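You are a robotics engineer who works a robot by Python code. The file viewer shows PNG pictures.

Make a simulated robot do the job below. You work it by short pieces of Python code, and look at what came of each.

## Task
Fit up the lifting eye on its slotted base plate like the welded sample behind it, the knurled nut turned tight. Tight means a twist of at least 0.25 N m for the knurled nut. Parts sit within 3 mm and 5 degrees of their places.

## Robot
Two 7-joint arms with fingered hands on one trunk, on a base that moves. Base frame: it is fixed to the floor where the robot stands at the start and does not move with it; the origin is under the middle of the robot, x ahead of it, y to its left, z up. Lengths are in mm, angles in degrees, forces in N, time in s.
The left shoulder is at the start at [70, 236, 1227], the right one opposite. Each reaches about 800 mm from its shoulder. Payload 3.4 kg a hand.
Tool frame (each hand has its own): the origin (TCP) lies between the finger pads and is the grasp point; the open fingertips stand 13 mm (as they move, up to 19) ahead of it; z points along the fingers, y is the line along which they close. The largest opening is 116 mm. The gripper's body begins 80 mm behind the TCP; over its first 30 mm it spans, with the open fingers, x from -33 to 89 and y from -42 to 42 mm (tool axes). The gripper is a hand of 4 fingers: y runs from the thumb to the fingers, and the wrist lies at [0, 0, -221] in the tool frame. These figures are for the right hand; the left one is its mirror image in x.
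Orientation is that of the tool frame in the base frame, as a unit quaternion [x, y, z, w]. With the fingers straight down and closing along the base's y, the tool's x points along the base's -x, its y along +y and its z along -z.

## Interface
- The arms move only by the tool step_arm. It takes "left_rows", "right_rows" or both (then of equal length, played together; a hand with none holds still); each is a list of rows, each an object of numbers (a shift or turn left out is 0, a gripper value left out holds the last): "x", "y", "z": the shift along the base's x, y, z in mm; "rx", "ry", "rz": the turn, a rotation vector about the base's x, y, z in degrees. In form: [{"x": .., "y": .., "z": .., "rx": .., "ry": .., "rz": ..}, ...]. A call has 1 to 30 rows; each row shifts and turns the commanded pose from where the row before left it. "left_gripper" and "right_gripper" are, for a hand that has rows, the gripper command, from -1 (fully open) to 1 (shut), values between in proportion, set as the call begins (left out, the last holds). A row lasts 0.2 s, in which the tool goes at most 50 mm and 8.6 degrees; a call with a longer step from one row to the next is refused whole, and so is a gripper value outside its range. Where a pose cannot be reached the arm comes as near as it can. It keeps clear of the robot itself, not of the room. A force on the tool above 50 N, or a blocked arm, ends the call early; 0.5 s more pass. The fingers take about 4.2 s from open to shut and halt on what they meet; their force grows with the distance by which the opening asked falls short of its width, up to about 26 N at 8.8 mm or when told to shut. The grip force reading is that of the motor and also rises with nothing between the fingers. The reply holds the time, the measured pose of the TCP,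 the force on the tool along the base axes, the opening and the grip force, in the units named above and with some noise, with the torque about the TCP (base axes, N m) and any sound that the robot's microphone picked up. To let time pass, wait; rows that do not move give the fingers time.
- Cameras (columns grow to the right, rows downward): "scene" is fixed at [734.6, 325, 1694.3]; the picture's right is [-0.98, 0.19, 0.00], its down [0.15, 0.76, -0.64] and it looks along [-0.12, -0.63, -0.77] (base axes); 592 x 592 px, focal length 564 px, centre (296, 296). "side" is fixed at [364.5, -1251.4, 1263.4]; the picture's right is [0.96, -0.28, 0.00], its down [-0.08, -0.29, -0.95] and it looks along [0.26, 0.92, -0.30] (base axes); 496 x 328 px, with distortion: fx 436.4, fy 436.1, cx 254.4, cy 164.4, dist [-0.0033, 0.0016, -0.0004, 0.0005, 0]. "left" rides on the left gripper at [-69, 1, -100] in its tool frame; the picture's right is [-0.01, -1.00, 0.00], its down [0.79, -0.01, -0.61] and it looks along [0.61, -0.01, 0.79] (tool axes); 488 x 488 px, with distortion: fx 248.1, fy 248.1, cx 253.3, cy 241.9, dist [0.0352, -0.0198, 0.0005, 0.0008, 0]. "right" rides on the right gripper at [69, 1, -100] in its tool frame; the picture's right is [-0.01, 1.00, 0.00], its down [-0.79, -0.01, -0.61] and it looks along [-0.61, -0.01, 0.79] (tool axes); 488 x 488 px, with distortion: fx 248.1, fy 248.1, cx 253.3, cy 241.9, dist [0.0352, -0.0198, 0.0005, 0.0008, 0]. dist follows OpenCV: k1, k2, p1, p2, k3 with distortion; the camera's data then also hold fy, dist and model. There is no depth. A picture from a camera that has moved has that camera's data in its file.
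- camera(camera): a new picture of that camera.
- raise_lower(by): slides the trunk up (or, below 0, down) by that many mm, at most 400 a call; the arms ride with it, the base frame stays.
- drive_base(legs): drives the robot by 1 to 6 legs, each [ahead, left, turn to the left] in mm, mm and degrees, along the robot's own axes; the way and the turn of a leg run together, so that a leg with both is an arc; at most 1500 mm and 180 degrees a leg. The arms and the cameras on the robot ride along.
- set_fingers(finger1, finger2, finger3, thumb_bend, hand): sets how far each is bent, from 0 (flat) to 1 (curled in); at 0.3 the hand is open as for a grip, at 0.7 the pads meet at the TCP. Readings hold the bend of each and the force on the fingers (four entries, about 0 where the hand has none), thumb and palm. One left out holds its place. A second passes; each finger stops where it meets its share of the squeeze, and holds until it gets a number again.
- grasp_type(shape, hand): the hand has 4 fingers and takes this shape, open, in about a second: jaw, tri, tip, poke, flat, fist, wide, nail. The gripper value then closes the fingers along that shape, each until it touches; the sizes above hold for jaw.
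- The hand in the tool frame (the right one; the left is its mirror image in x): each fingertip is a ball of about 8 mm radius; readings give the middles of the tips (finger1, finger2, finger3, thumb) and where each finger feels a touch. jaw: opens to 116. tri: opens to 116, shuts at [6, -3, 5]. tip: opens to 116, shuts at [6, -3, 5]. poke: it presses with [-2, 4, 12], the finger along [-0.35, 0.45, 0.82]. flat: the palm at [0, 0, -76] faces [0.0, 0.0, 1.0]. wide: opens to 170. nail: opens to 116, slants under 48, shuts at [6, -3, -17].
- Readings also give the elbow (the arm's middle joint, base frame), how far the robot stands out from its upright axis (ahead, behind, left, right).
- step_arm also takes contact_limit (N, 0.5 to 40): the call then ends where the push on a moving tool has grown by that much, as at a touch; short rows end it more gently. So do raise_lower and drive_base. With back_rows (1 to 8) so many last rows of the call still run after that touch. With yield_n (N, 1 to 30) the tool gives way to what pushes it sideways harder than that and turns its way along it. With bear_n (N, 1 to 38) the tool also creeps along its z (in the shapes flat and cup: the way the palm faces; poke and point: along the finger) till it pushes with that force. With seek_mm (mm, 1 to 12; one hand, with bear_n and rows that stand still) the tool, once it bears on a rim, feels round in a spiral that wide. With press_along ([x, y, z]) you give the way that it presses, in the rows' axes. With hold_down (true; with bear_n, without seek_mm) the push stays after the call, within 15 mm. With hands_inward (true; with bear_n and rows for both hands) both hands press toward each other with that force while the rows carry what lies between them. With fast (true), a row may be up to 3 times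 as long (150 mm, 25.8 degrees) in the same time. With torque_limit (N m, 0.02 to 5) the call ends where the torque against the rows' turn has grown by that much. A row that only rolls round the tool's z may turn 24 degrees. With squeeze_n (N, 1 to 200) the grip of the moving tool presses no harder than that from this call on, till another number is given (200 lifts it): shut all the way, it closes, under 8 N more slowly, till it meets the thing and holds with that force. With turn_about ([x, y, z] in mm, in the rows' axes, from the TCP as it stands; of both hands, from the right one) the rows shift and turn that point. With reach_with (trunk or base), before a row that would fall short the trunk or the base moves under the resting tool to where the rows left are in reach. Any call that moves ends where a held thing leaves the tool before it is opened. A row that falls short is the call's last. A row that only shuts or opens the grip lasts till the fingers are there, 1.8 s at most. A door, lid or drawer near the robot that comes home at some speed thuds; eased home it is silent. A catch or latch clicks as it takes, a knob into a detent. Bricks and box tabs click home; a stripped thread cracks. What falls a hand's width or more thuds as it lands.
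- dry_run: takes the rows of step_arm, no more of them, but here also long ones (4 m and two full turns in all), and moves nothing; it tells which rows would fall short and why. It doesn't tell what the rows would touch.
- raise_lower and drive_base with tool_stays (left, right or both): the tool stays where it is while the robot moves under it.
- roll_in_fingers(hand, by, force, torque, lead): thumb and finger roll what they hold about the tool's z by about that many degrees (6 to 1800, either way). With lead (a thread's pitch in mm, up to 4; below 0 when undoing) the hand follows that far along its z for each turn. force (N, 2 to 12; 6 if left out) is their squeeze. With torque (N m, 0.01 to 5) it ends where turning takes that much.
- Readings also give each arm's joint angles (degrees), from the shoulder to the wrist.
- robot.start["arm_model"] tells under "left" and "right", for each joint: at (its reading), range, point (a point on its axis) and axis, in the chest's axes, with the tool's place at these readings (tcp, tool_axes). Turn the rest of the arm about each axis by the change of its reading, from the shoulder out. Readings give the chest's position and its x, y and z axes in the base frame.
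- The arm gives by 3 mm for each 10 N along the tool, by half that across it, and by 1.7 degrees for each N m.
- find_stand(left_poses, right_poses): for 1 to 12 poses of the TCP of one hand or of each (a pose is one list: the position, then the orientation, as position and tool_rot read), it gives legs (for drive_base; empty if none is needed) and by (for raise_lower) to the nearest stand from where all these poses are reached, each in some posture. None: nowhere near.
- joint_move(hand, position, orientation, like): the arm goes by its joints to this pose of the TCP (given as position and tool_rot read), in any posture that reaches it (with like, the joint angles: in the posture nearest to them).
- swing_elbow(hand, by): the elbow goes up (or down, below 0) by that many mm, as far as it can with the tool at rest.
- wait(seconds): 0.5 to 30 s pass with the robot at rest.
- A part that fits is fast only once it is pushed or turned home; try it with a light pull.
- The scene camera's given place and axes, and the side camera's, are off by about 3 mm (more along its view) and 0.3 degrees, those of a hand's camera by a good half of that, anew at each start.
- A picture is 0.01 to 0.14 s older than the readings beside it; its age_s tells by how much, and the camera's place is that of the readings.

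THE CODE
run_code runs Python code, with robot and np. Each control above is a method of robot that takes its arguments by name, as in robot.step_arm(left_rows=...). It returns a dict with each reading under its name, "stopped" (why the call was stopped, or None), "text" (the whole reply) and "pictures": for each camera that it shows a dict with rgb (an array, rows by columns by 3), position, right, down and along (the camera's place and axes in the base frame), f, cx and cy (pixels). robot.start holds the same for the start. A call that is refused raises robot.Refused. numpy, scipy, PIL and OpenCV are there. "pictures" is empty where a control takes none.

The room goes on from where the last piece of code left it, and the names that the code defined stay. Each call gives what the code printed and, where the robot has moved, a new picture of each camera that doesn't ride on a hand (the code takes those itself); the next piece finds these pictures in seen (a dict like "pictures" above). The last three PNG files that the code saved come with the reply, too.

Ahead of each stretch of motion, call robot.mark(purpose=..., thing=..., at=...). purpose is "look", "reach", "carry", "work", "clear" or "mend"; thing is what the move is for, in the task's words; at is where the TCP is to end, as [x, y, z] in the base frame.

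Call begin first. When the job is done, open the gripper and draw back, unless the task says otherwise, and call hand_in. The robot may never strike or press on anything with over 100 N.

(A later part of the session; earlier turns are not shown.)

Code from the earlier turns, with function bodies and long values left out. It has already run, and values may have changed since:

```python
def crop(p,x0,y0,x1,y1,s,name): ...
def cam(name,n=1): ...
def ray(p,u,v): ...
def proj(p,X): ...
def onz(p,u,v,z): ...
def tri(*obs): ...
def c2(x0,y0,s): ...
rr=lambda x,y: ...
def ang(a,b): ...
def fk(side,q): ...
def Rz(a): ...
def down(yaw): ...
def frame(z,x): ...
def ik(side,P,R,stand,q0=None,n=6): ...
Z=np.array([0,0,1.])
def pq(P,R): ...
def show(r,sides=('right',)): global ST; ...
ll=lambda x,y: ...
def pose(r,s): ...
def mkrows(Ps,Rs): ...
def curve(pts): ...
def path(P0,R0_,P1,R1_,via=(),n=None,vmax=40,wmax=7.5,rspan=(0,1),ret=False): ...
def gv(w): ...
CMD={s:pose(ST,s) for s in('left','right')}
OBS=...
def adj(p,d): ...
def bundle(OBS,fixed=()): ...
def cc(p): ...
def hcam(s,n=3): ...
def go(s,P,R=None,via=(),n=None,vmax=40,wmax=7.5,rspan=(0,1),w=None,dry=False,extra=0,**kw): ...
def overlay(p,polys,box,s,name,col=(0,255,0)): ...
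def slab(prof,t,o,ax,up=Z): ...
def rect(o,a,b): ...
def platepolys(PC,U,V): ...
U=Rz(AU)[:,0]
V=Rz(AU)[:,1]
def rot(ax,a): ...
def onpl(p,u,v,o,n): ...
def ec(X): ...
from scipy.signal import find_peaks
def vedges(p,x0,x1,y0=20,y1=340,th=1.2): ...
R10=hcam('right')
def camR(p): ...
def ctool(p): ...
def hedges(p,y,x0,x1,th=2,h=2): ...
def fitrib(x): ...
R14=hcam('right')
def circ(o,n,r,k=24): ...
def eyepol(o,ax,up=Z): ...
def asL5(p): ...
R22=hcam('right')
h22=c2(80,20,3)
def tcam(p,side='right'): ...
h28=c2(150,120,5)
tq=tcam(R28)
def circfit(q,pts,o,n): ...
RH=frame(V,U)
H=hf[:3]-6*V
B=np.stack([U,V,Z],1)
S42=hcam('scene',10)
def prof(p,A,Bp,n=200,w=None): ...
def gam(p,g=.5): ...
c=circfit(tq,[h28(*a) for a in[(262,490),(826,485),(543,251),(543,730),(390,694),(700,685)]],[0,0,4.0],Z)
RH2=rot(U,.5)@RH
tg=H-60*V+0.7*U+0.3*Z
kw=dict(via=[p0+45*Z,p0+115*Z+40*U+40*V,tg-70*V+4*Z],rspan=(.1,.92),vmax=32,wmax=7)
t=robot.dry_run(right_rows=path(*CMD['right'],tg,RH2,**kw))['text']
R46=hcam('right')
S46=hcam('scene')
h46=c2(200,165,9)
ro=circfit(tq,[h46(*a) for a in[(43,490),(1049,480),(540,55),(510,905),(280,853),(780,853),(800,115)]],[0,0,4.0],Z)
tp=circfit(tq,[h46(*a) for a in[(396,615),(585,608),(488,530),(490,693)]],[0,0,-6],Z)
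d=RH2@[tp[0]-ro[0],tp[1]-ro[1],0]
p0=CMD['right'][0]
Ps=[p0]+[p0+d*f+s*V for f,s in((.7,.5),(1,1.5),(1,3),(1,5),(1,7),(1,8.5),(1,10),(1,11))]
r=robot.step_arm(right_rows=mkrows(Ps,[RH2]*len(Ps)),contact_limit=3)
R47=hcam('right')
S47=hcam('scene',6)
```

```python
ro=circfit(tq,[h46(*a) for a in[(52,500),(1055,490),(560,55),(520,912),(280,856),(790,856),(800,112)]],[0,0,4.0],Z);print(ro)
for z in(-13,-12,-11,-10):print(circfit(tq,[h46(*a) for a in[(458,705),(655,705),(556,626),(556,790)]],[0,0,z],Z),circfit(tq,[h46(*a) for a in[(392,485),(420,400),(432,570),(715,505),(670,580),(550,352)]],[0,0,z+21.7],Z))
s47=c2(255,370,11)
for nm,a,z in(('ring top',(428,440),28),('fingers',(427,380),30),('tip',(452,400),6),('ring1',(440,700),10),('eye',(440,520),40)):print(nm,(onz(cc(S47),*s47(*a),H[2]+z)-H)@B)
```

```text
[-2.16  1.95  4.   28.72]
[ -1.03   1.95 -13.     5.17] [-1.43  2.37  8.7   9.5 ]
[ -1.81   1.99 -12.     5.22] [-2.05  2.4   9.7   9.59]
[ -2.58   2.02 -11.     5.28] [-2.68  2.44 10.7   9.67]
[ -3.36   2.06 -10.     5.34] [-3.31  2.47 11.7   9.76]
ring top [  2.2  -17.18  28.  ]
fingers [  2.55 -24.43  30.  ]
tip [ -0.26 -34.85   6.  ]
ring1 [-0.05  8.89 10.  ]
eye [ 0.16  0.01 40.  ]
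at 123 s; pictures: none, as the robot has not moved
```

```python
d=-1.4*U-0.4*Z
p0=CMD['right'][0];Ps=[p0]+[p0+d*f+s*V for f,s in((1,-.5),(1,0),(1,1.2),(1,2.4),(1,3.6),(1,4.6),(1,5.4))]
r=robot.step_arm(right_rows=mkrows(Ps,[RH2]*len(Ps)),contact_limit=3);show(r,('right','left'))
CMD['right']=(Ps[-1],RH2) if not r['stopped'] else (pose(r,'right')[0],RH2)
R48=hcam('right');S48=hcam('scene',6);crop(gam(R48,.8),200,165,320,285,9,'a.png');crop(S48,255,370,335,460,11,'b.png');print((ctool(R48)[0]-H)@B,(R48['tool'][0]-H)@B)
L48=hcam('left');crop(gam(L48,.7),170,90,350,230,6,'c.png')
```

```text
t 125.3 stopped None
right P [663.6, -50.2, 973.2] q [-0.701, 0.079, -0.075, 0.705] F [-0.7, -1.9, -2.6] T [-0.08, 0.04, -0.03] w 40.2 g 8.7
   ff [11.4, 8.5, 9.6, 0.0, 7.0, 0.1] tips [[19.1, 29.6, 5.1], [-19.2, 31.6, 3.5], [-19.0, -26.5, 3.9], [18.0, -24.7, 4.2]] j [35.4, 43.1, -70.6, 101.4, -25.1, 38.0, -110.1] el [378.4, -442.7, 1053.7]
left P [672.2, -1.6, 970.5] q [-0.078, -0.698, 0.707, 0.078] F [-1.0, 1.5, 0.1] T [0.03, -0.02, -0.02] w 19.1 g 11.0
   ff [12.5, 13.5, 13.9, 0.0, 11.8, 0.0] tips [[-18.7, 14.4, 2.6], [19.2, 14.5, 3.5], [18.7, -14.4, 4.2], [-19.6, -14.5, 3.1]] j [39.7, 66.8, -79.0, 103.8, -3.1, 52.3, -128.5] el [560.8, 418.6, 1127.1]
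   left_touch: [[-14.3, 12.3, 2.8], [14.9, 13.0, 5.3], [14.0, -11.8, 4.1], [-14.6, -12.8, 3.3]] | right_touch: [[16.6, 25.4, 5.7], [-15.3, 25.6, 3.8], [-16.1, -22.1, 3.4], [14.7, -20.4, 4.1]] | right joints allow a turn about the tool's z of: [340.0, -80.0]
[  3.   -20.82   2.  ] [  1.86 -20.53   3.47]
at 125 s; pictures: scene, side, a.png, b.png, c.png
```

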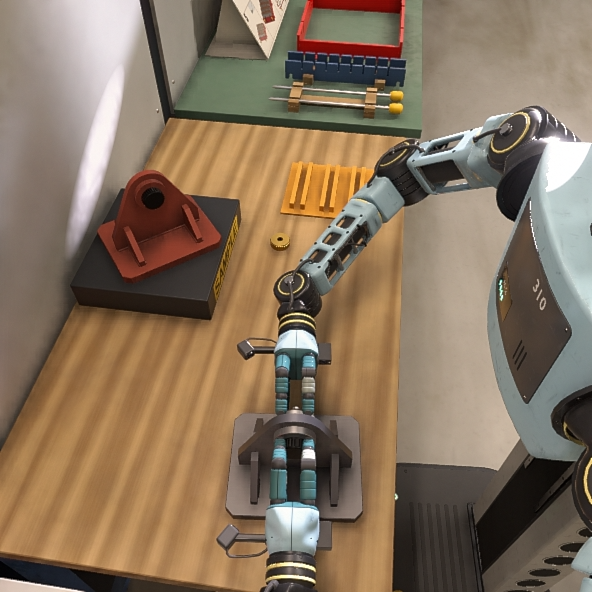

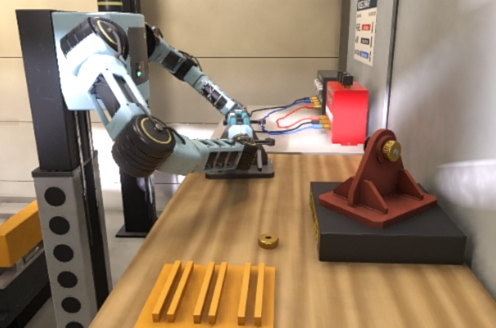

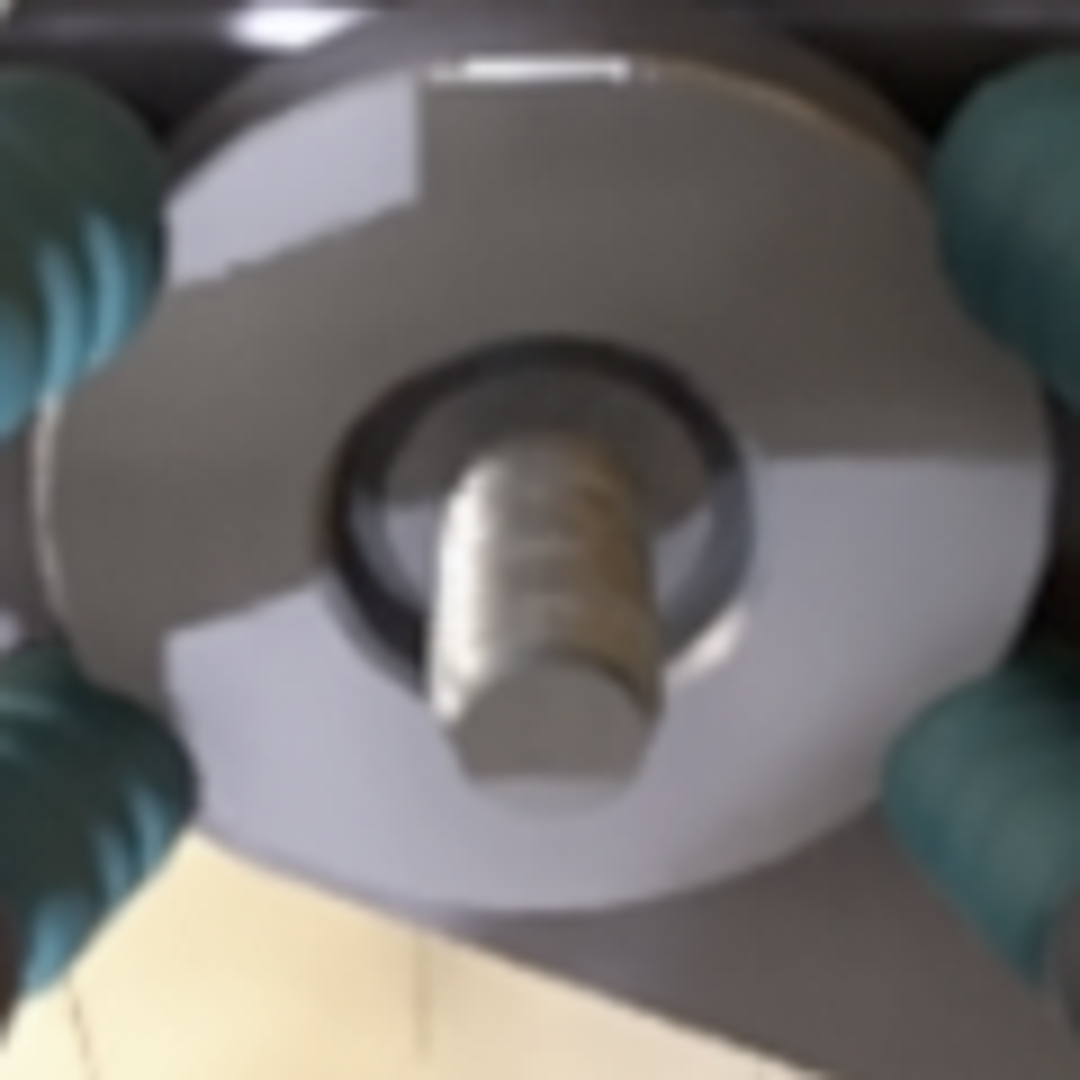

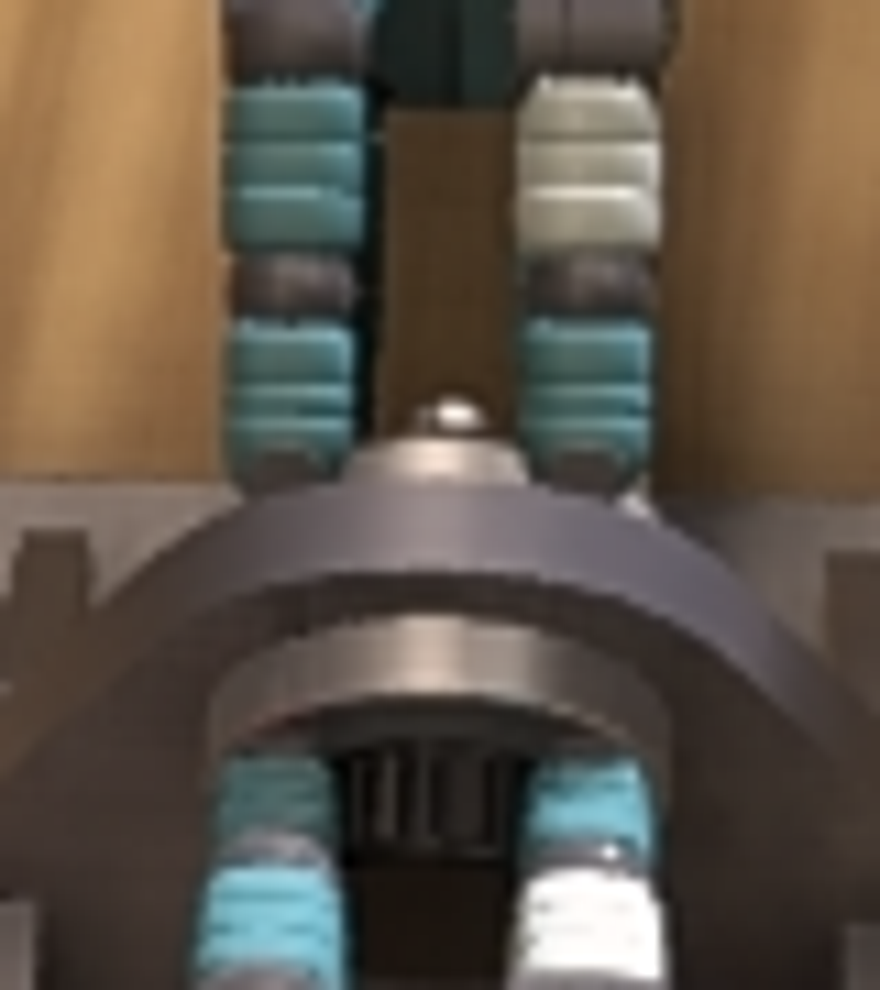

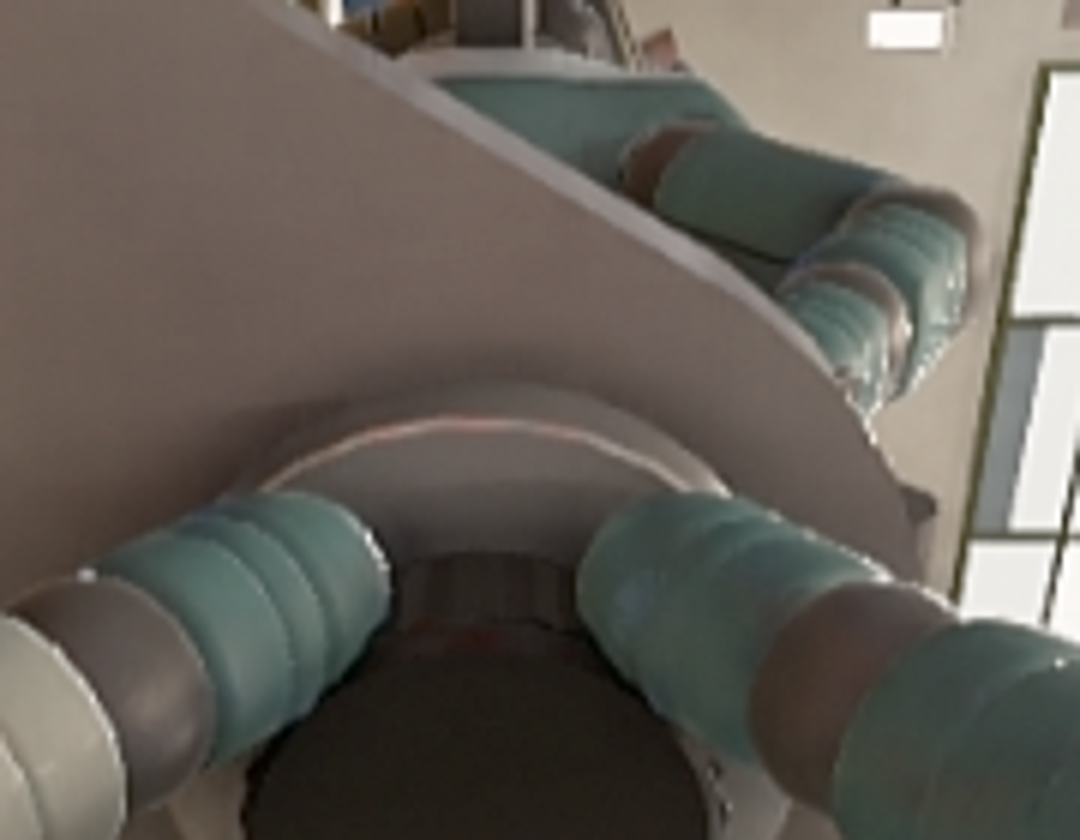

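```python
robot.mark(purpose='work',thing='second ring and pin, pressed home',at=(H-20*V).tolist())
def rowsd(d,n): return [dict(x=float(d[0]/n),y=float(d[1]/n),z=float(d[2]/n))]*n
r=robot.step_arm(left_rows=rowsd(-1.4*V,2)+[dict(x=0)]*2,right_rows=rowsd(0.9*V-0.4*Z,2)+[dict(x=0)]*2);show(r,('right','left'))
R49=hcam('right');S49=hcam('scene',6);crop(gam(R49,.8),200,165,320,285,9,'a.png');crop(S49,255,370,335,460,11,'b.png')
def sedges(p,rad,lo=-45,hi=45):
    vs=np.arange(lo,hi+.01,.25);g=np.mean([prof(p,H+rad*Z+lo*V+u*U,H+rad*Z+hi*V+u*U,len(vs)) for u in(-2,-1,0,1,2)],0);d=np.gradient(np.log(g+5));pk,_=find_peaks(abs(d),height=.035)
    return [(float(vs[i]),round(float(d[i]),2)) for i in pk]
for p in(S42,S47,S48,S49):print(sedges(p,28))
```

```text
t 126.8 stopped None
right P [663.6, -50.1, 973.2] q [-0.701, 0.079, -0.075, 0.705] F [-1.8, -3.0, -2.1] T [-0.12, 0.05, -0.05] w 40.2 g 9.2
   ff [12.6, 8.5, 9.7, 0.0, 7.0, 0.1] tips [[19.1, 29.6, 5.1], [-19.2, 31.6, 3.5], [-19.0, -26.5, 3.9], [18.0, -24.7, 4.2]] j [35.5, 43.1, -70.7, 101.4, -25.2, 37.9, -110.0] el [379.6, -443.4, 1053.7]
left P [672.2, -1.6, 970.1] q [-0.078, -0.698, 0.708, 0.078] F [0.0, 3.4, 0.5] T [-0.04, -0.02, -0.03] w 18.9 g 10.9
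   ff [11.6, 14.1, 13.9, 0.0, 12.6, 0.1] tips [[-18.7, 14.4, 2.6], [19.2, 14.5, 3.5], [18.7, -14.4, 4.2], [-19.3, -15.7, 3.9]] j [39.7, 66.7, -78.9, 103.6, -3.1, 52.4, -128.6] el [560.8, 418.6, 1127.1]
   left_mean force: [0.19, 2.26, 1.08] | left_touch: [[-14.2, 12.2, 2.3], [15.2, 12.2, 4.8], [14.0, -12.1, 4.4], [-14.7, -12.8, 2.9]] | right_mean force: [-1.03, -3.29, -2.05] | right_touch: [[17.1, 26.8, 7.3], [-15.5, 24.9, 3.9], [-16.1, -22.2, 3.9], [14.7, -21.0, 4.2]] | left joints allow a turn about the tool's z of: [80.0, -330.0] | right joints allow a turn about the tool's z of: [340.0, -80.0]
[(-23.75, 0.07), (-20.5, -0.11), (-14.75, 0.05), (-1.75, -0.16), (2.25, -0.04), (4.5, 0.23), (15.75, -0.21), (17.5, 0.04), (33.5, 0.09), (35.5, -0.21), (37.0, 0.08)]
[(-23.25, 0.15), (-12.5, -0.06), (1.0, -0.15), (6.25, 0.19), (17.5, -0.23), (20.0, 0.05), (22.5, -0.07), (38.0, -0.14), (39.5, 0.07)]
[(-22.5, 0.17), (-19.25, -0.14), (-17.5, 0.18), (-12.25, -0.05), (1.25, -0.17), (6.25, 0.21), (17.25, -0.22), (22.5, -0.06), (37.75, -0.09), (39.5, 0.05)]
[(-22.5, 0.17), (-19.5, -0.13), (-17.5, 0.16), (-12.0, -0.05), (1.25, -0.17), (6.25, 0.2), (17.25, -0.22), (19.75, 0.04), (22.5, -0.07), (25.75, -0.04), (37.75, -0.11), (39.5, 0.06)]
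at 127 s; pictures: scene, side, a.png, b.png
```

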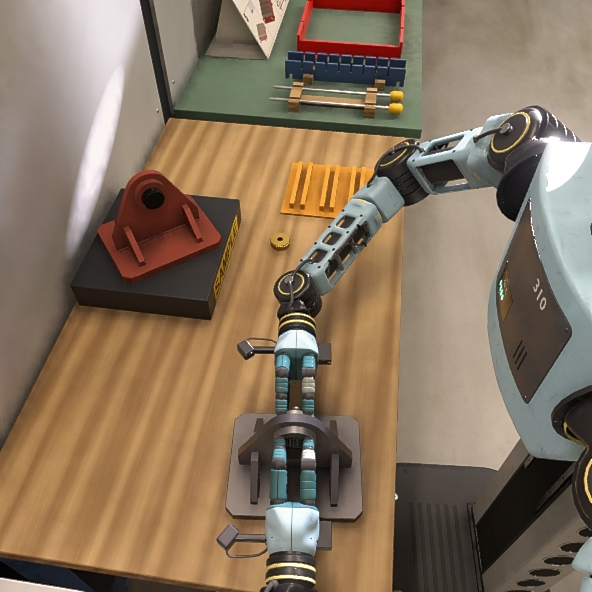

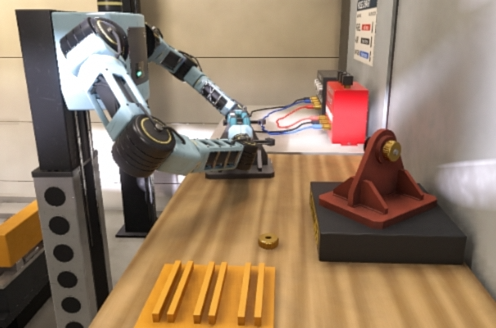

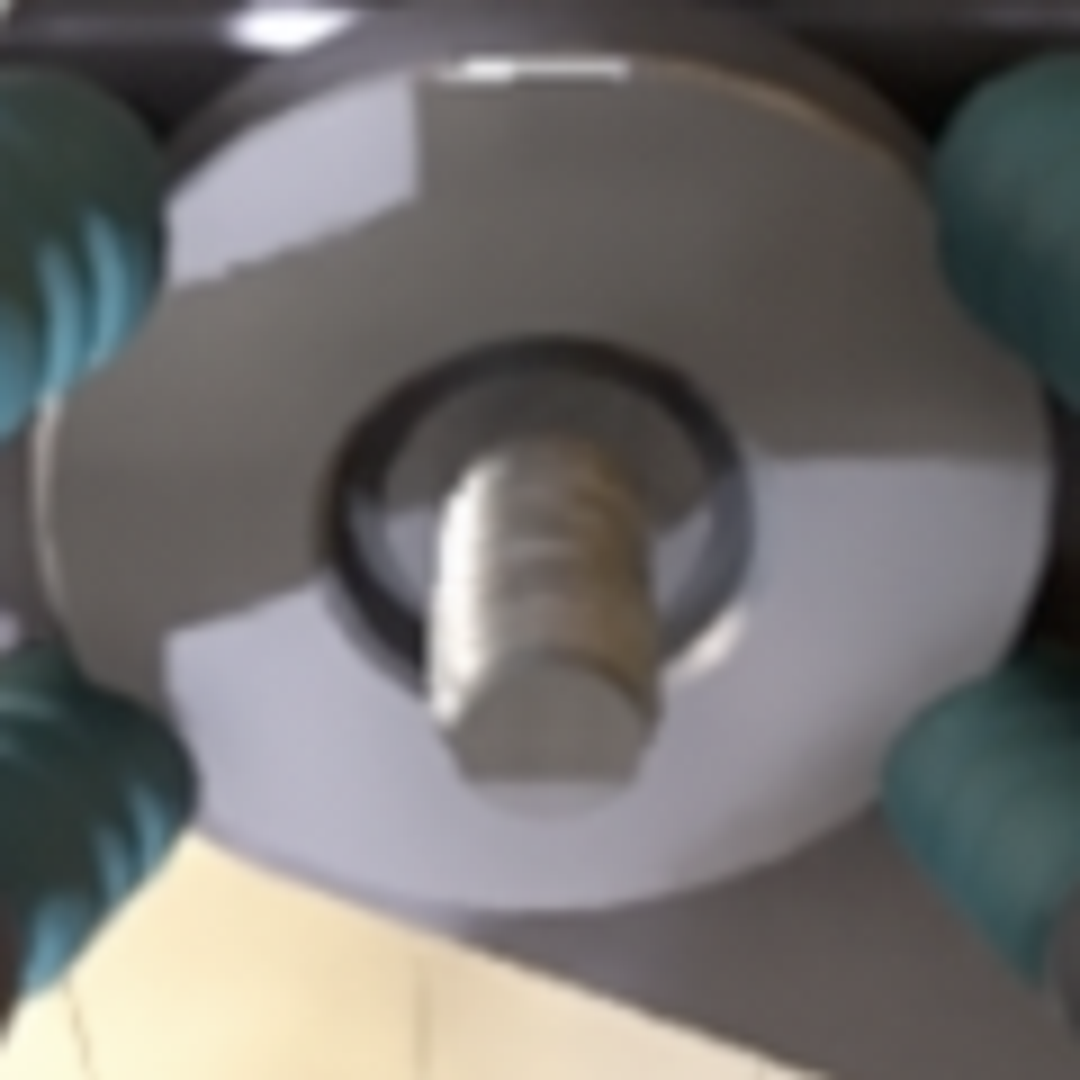

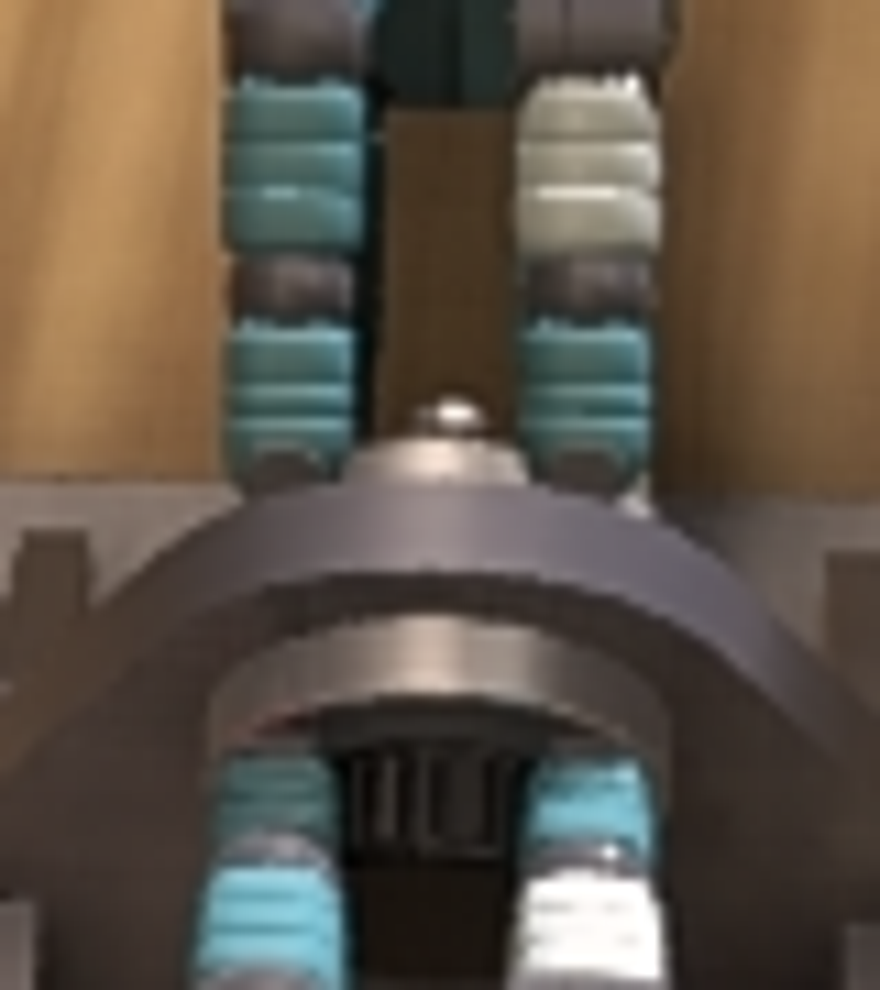

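```python
robot.mark(purpose='clear',thing='second ring',at=(H-80*V).tolist())
r=robot.step_arm(right_rows=[dict(x=0)]*2+rowsd(-2*V,2),right_gripper=gv(49));show(r,('right','left'))
R50=hcam('right');S50=hcam('scene',6);crop(gam(R50,.8),190,155,330,295,8,'a.png');crop(S50,255,370,335,460,11,'b.png');print(sedges(S50,28))
```

```text
t 128.9 stopped None
right P [663.5, -50.7, 973.7] q [-0.7, 0.078, -0.076, 0.706] F [-0.7, -1.2, 0.1] T [-0.04, -0.01, -0.03] w 47.7 g 0.3
   ff [1.0, 0.5, 0.1, 0.1, 0.0, 0.0] tips [[19.6, 33.6, 4.3], [-20.2, 34.1, 4.8], [-19.2, -30.7, 3.4], [18.3, -30.3, 4.4]] j [35.4, 43.1, -70.5, 101.2, -25.0, 38.3, -110.2] el [375.4, -442.7, 1056.3]
left P [672.1, -1.7, 970.0] q [-0.078, -0.698, 0.708, 0.078] F [1.0, 1.8, 1.7] T [-0.02, 0.01, -0.01] w 18.9 g 11.2
   ff [11.5, 13.1, 13.8, 0.0, 12.9, 0.0] tips [[-18.7, 14.4, 2.6], [19.2, 14.5, 3.5], [18.7, -14.4, 4.2], [-19.3, -15.7, 3.9]] j [39.7, 66.6, -78.9, 103.6, -3.1, 52.3, -128.6] el [560.8, 418.6, 1127.1]
   left_touch: [[-13.6, 11.6, 2.4], [15.0, 12.2, 3.7], [13.9, -11.7, 3.9], [-15.3, -11.7, 3.7]] | right_touch: [[21.3, 38.1, 14.1], [-14.1, 28.1, 4.8], -, -] | right joints allow a turn about the tool's z of: [340.0, -80.0]
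[(-22.5, 0.17), (-19.5, -0.13), (-16.25, 0.2), (-12.25, -0.05), (1.0, -0.14), (6.25, 0.2), (17.25, -0.23), (22.5, -0.06), (25.5, -0.05), (35.0, 0.04), (37.25, -0.08)]
at 129 s; pictures: scene, side, a.png, b.png
```

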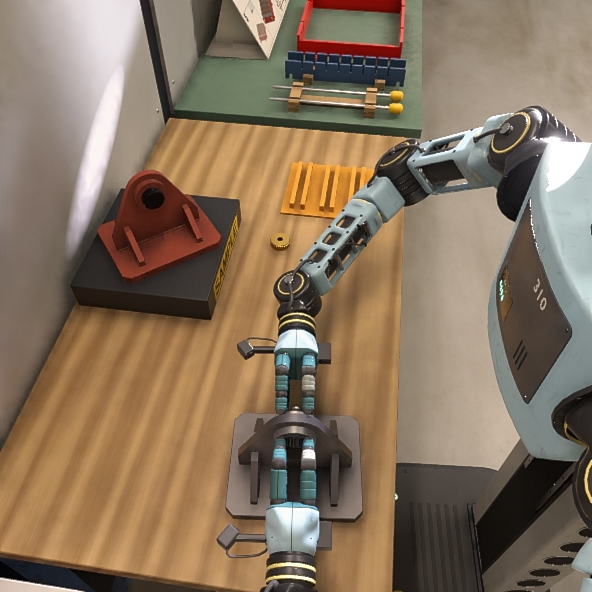

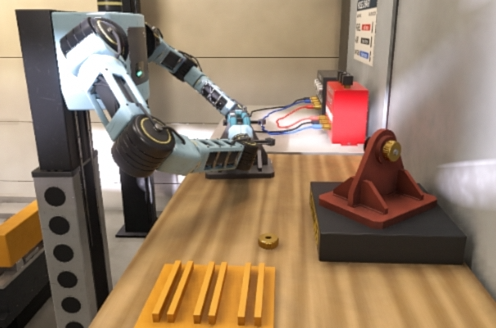

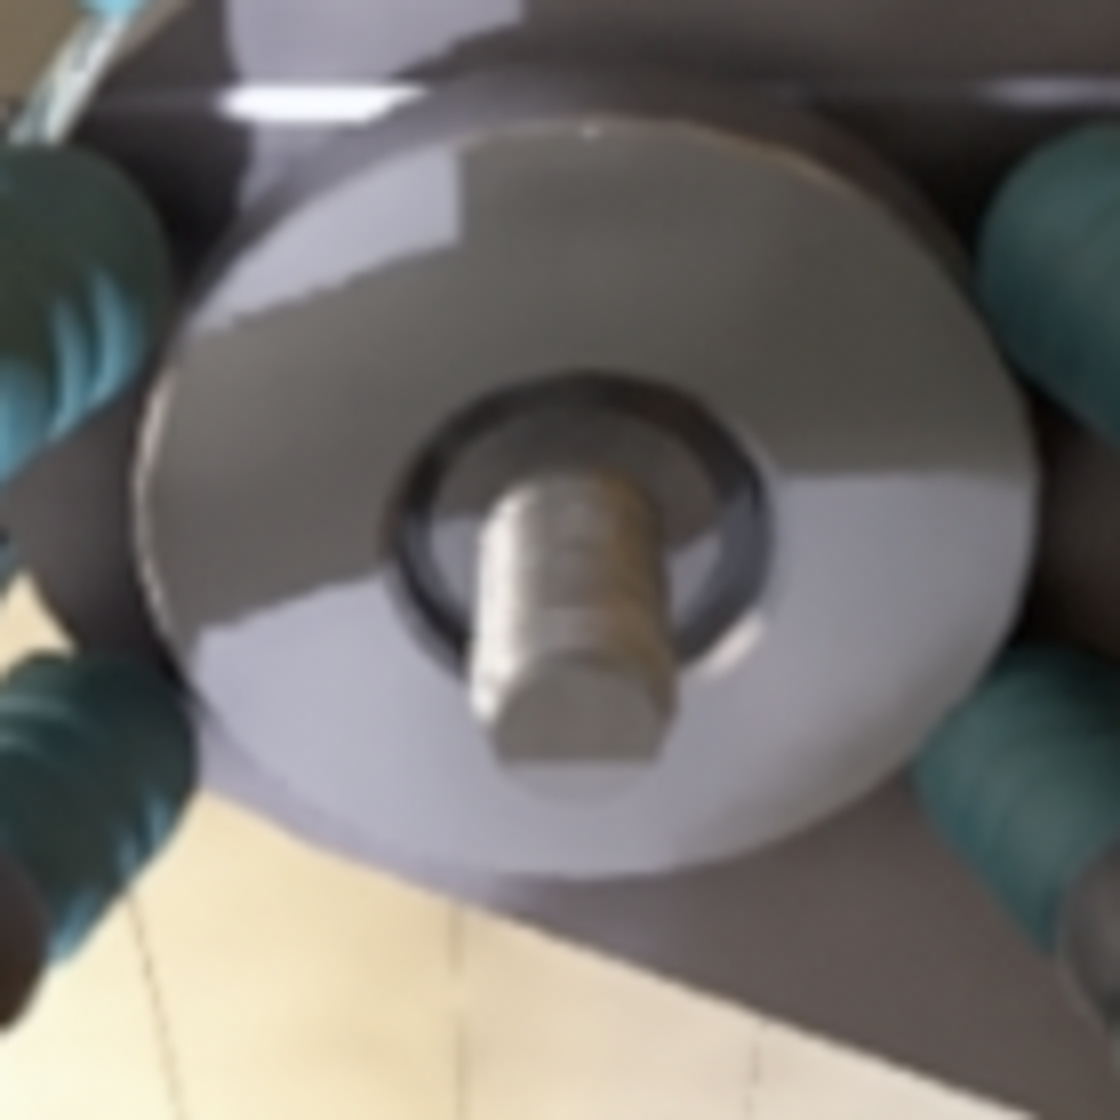

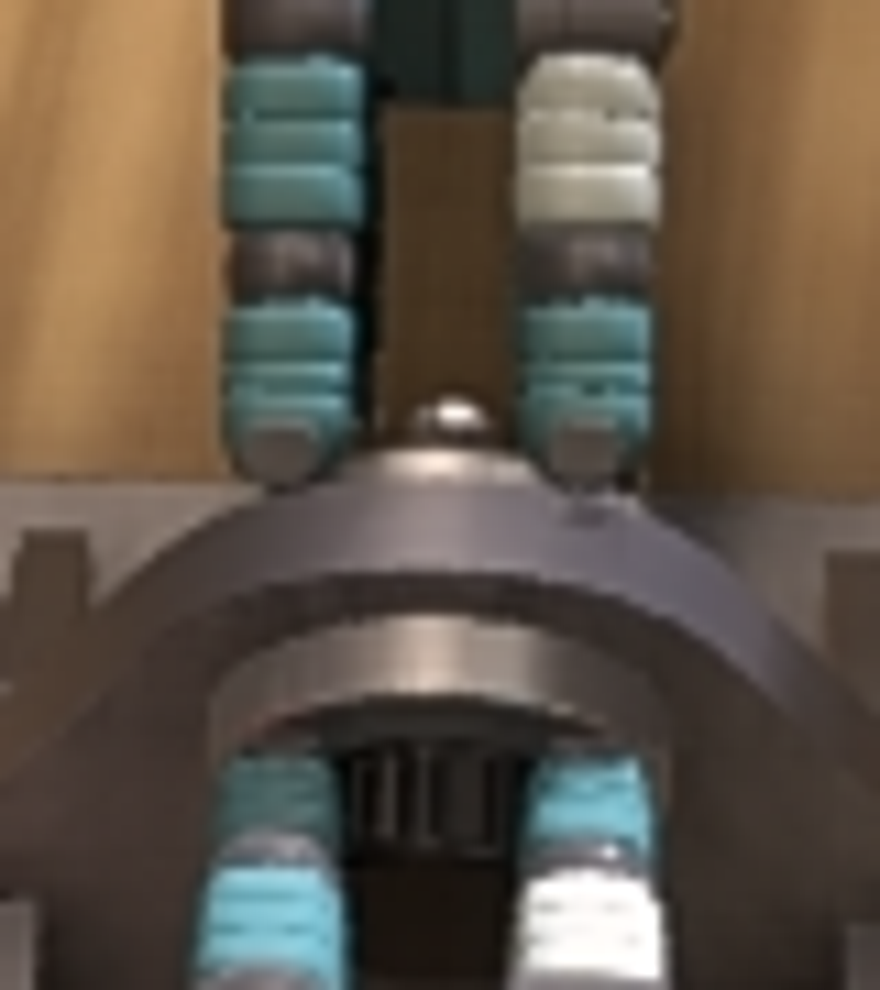

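```python
r=robot.step_arm(right_rows=rowsd(-.7*V-1*Z,1)+rowsd(-1*V-1*Z,1)+rowsd(-4*V,1)+rowsd(-16*V,2),right_gripper=gv(58));show(r,('right','left'))
R51=hcam('right');S51=hcam('scene',6);crop(gam(R51,.8),190,135,330,275,8,'a.png');crop(S51,255,370,335,460,11,'b.png');print(sedges(S51,28))
print((ctool(R51)[0]-H)@B,(R51['tool'][0]-H)@B)
h10=c2(100,20,3)
OBS['nut']+=[(R10,*h10(112,399)),(R14,*h10(424,722))];OBS['pin']+=[(R10,*h10(501,960)),(R22,*h22(644,970))];OBS['w2']+=[(R22,*h22(535.5,472)),(R14,*h10(465,978))]
X=tri(*[(cc(p),u,v) for p,u,v in OBS['nut']]);print(X);nut=X[0]
print(circfit(cc(R10),[h10(*a) for a in[(43,380),(183,415),(100,331),(130,463),(70,440),(160,365)]],nut,Z),circfit(cc(R10),[h10(*a) for a in[(90,395),(135,403),(109,377),(116,420)]],nut,Z))
crop(R10,105,115,175,185,14,'c.png')
```

```text
t 130.6 stopped None
right P [660.0, -71.6, 970.0] q [-0.7, 0.078, -0.076, 0.706] F [0.3, 0.8, -0.2] T [-0.05, 0.01, 0.03] w 57.0 g 0.1
   ff [0.0, 0.0, 0.0, 0.0, 0.0, 0.0] tips [[19.2, 37.7, 3.6], [-19.2, 36.8, 5.0], [-18.9, -35.5, 3.8], [18.7, -36.3, 4.0]] j [33.9, 45.8, -68.8, 101.1, -24.0, 41.4, -111.4] el [368.4, -449.6, 1056.6]
left P [672.2, -1.5, 969.9] q [-0.078, -0.698, 0.708, 0.078] F [-0.2, 2.3, 2.2] T [-0.05, 0.0, -0.04] w 19.0 g 10.7
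   ff [11.1, 14.1, 13.6, 0.1, 13.2, 0.1] tips [[-18.7, 14.4, 2.6], [19.2, 14.5, 3.5], [18.7, -14.4, 4.2], [-19.3, -15.7, 3.9]] j [39.6, 66.6, -78.9, 103.5, -3.1, 52.4, -128.6] el [560.8, 418.6, 1127.1]
   left_touch: [[-14.5, 12.3, 2.8], [14.6, 12.1, 4.9], [14.0, -12.4, 3.8], [-15.6, -12.0, 3.4]] | right joints allow a turn about the tool's z of: [340.0, -80.0]
[(-22.75, 0.17), (-19.5, -0.1), (-16.0, 0.16), (-12.5, -0.06), (1.0, -0.15), (6.25, 0.2), (17.5, -0.22), (20.0, 0.04), (22.5, -0.07), (25.75, -0.04), (38.0, -0.11), (39.5, 0.06)]
[  3.16 -42.25  -1.13] [  3.07 -42.2    0.27]
(array([ 604.57, -510.71,  865.67]), array([0.79, 0.13, 0.39, 0.5 , 0.75, 0.27]))
[ 605.53 -509.94  865.67   19.48] [ 605.24 -510.61  865.67    6.3 ]
at 131 s; pictures: scene, side, a.png, b.png, c.png
```

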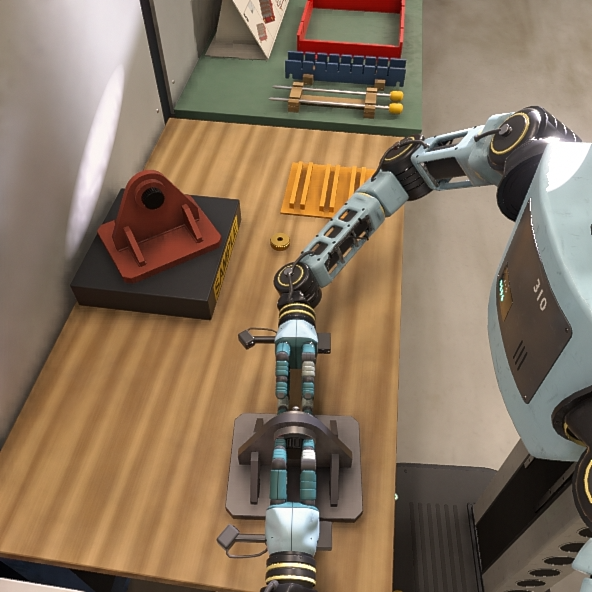

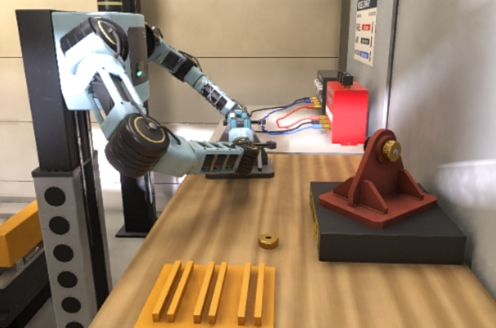

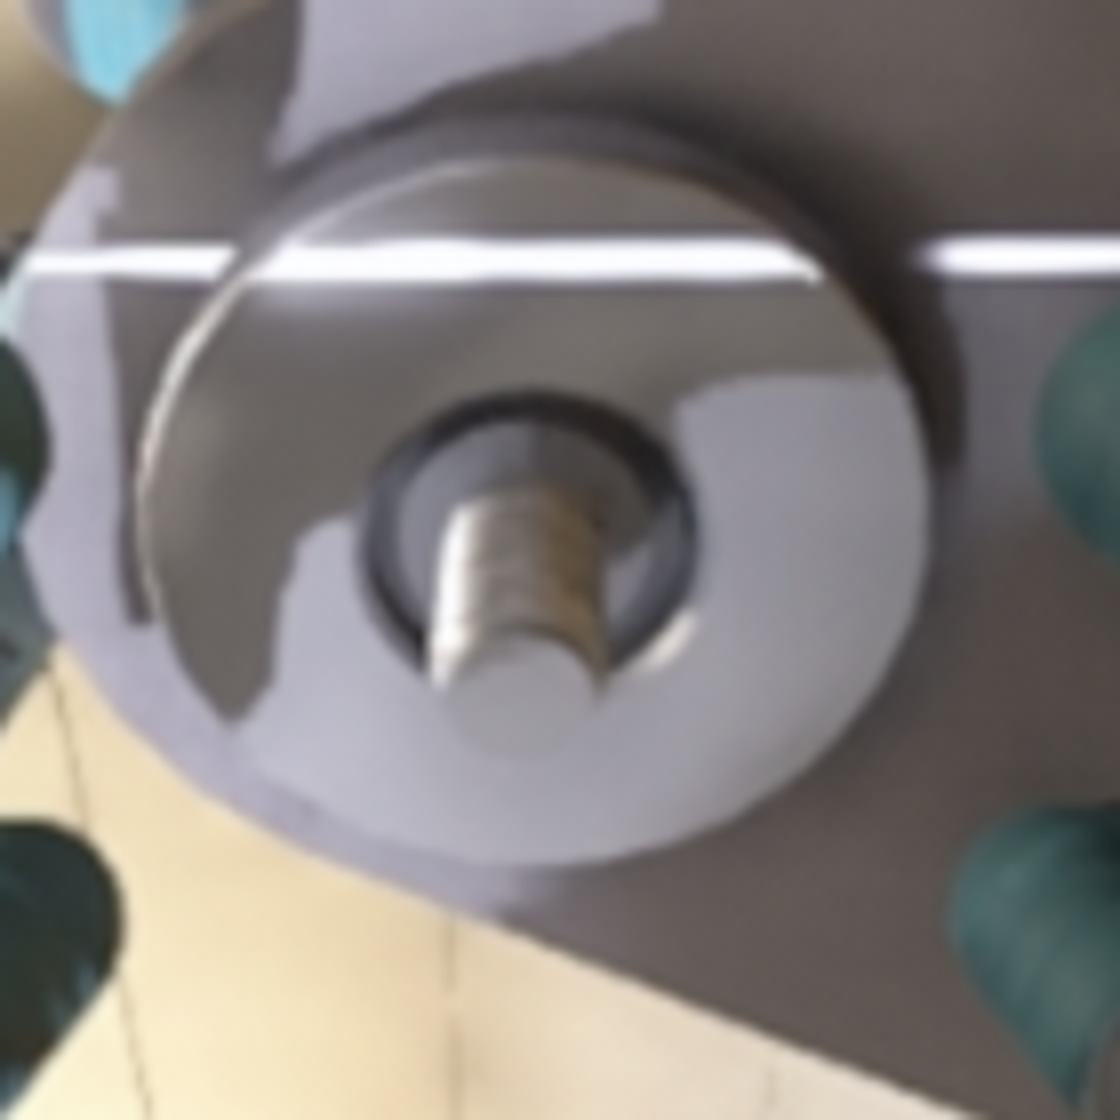

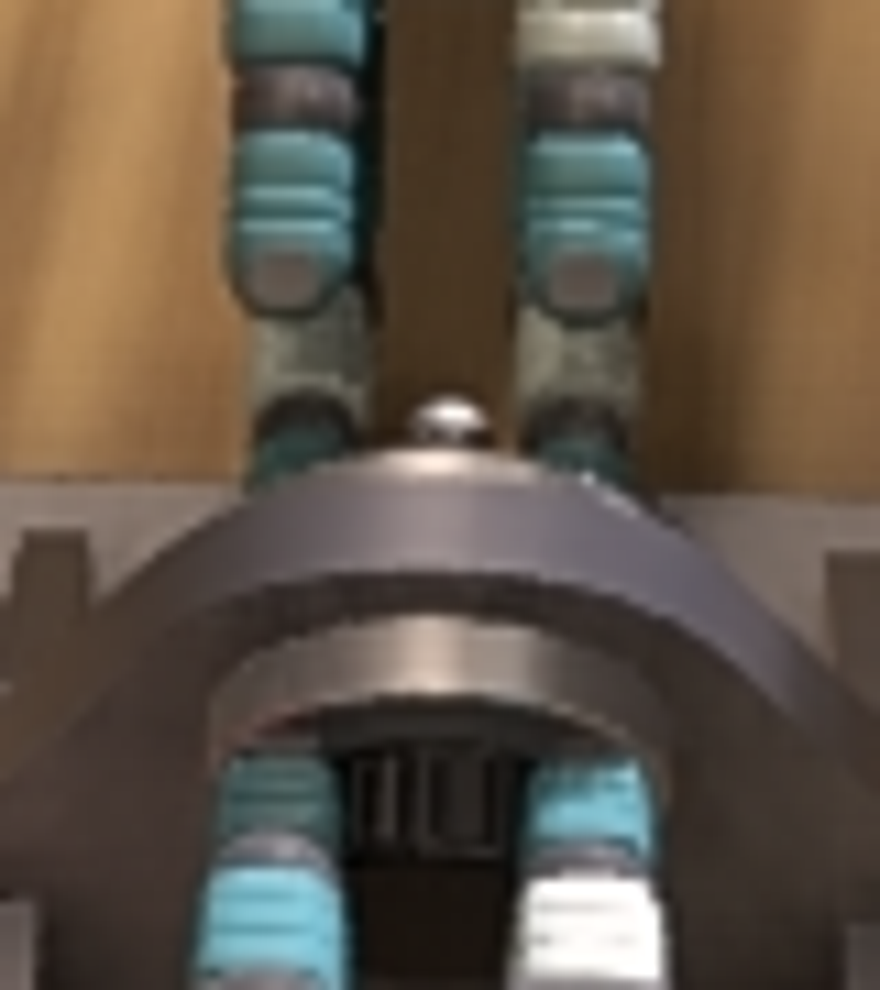

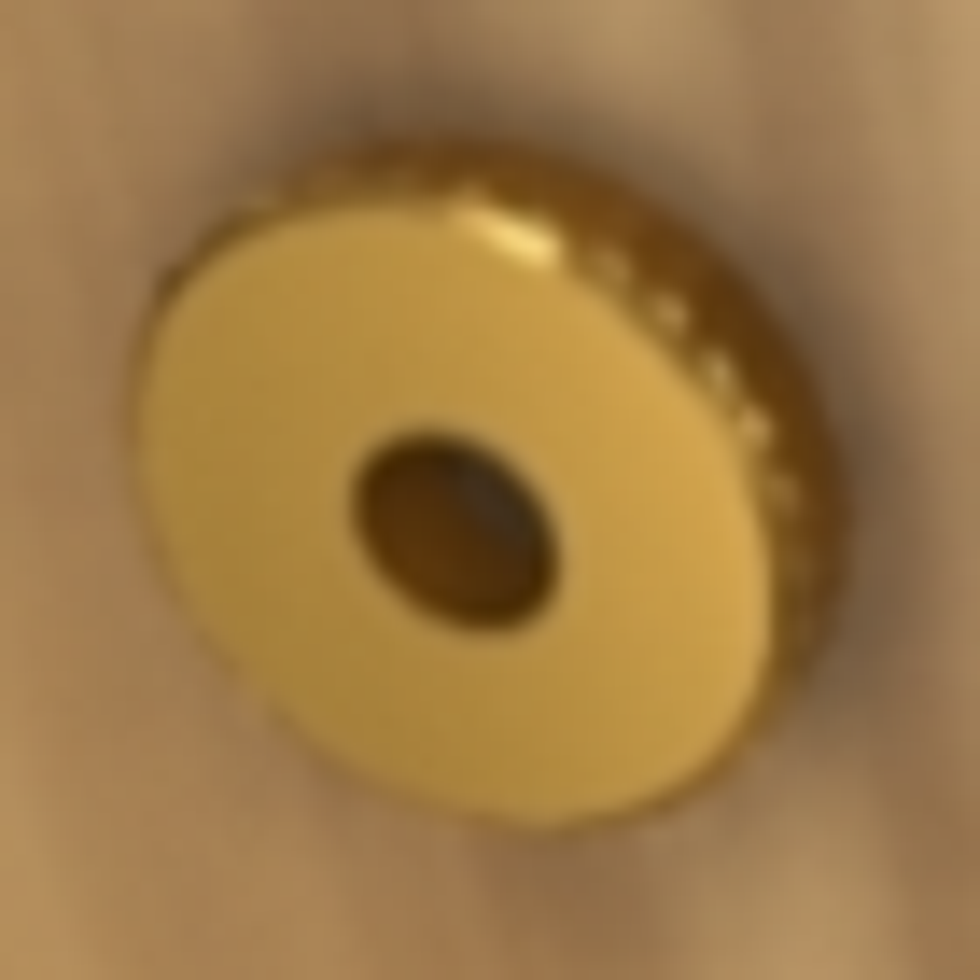

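```python
CMD['right']=(H-42.2*V+2.5*U,RH2)
hv=np.array([nut[0],nut[1],890.])
robot.mark(purpose='reach',thing='knurled nut',at=[float(nut[0]),float(nut[1]),866])
p0=CMD['right'][0];kw=dict(via=[p0-90*V,hv+90*Z+60*V-25*U],rspan=(.08,.85),vmax=40)
t=robot.dry_run(right_rows=path(*CMD['right'],hv,down(167.25),**kw))['text'];print(t)
if t.startswith('every'):
    r=go('right',hv,down(167.25),w=40,**kw)
    R52=hcam('right');crop(R52,190,135,330,275,8,'a.png');print(ctool(R52)[0]-hv,r['left_position'],r['left_wrist_force'])
    D52=hcam('side',8);crop(D52,222,115,258,151,28,'b.png');S52=hcam('scene',6);print(sedges(S52,28))
```

```text
every row is in reach
right fingertips at the last pose, as now bent (base frame): [[614.0, -552.0, 887.0], [577.0, -542.0, 886.0], [593.0, -471.0, 887.0], [630.0, -480.0, 887.0]]
t 135.9 stopped None
right P [603.1, -509.9, 891.2] q [0.994, -0.11, -0.002, 0.0] F [-0.2, 0.7, 0.8] T [0.04, -0.02, 0.02] w 39.4 g 0.1
   ff [0.0, 0.0, 0.0, 0.0, 0.0, 0.1] tips [[19.5, 27.5, 4.9], [-18.9, 28.0, 5.3], [-19.1, -28.6, 4.5], [19.1, -27.6, 4.5]] j [62.9, 76.3, -78.3, 98.0, -98.4, 76.3, -70.1] el [303.8, -516.4, 1189.1]
   left_touch: [[-14.4, 12.4, 2.8], [15.3, 12.4, 5.7], [13.9, -11.7, 4.9], [-14.8, -13.0, 4.5]] | right joints allow a turn about the tool's z of: [240.0, -100.0]
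   err [-1.47  0.81  1.2 ] [0.03 0.23 0.12]
[ 0.03 -0.39  2.19] [671.8, -1.8, 969.4] [0.9, 2.6, 2.5]
[(-22.5, 0.05), (-19.75, -0.14), (-16.75, 0.12), (-12.5, -0.11), (-0.25, -0.11), (6.0, 0.19), (17.25, -0.23), (24.25, -0.05), (35.0, 0.09), (37.0, -0.22), (38.25, 0.09)]
at 136 s; pictures: scene, side, a.png, b.png
```

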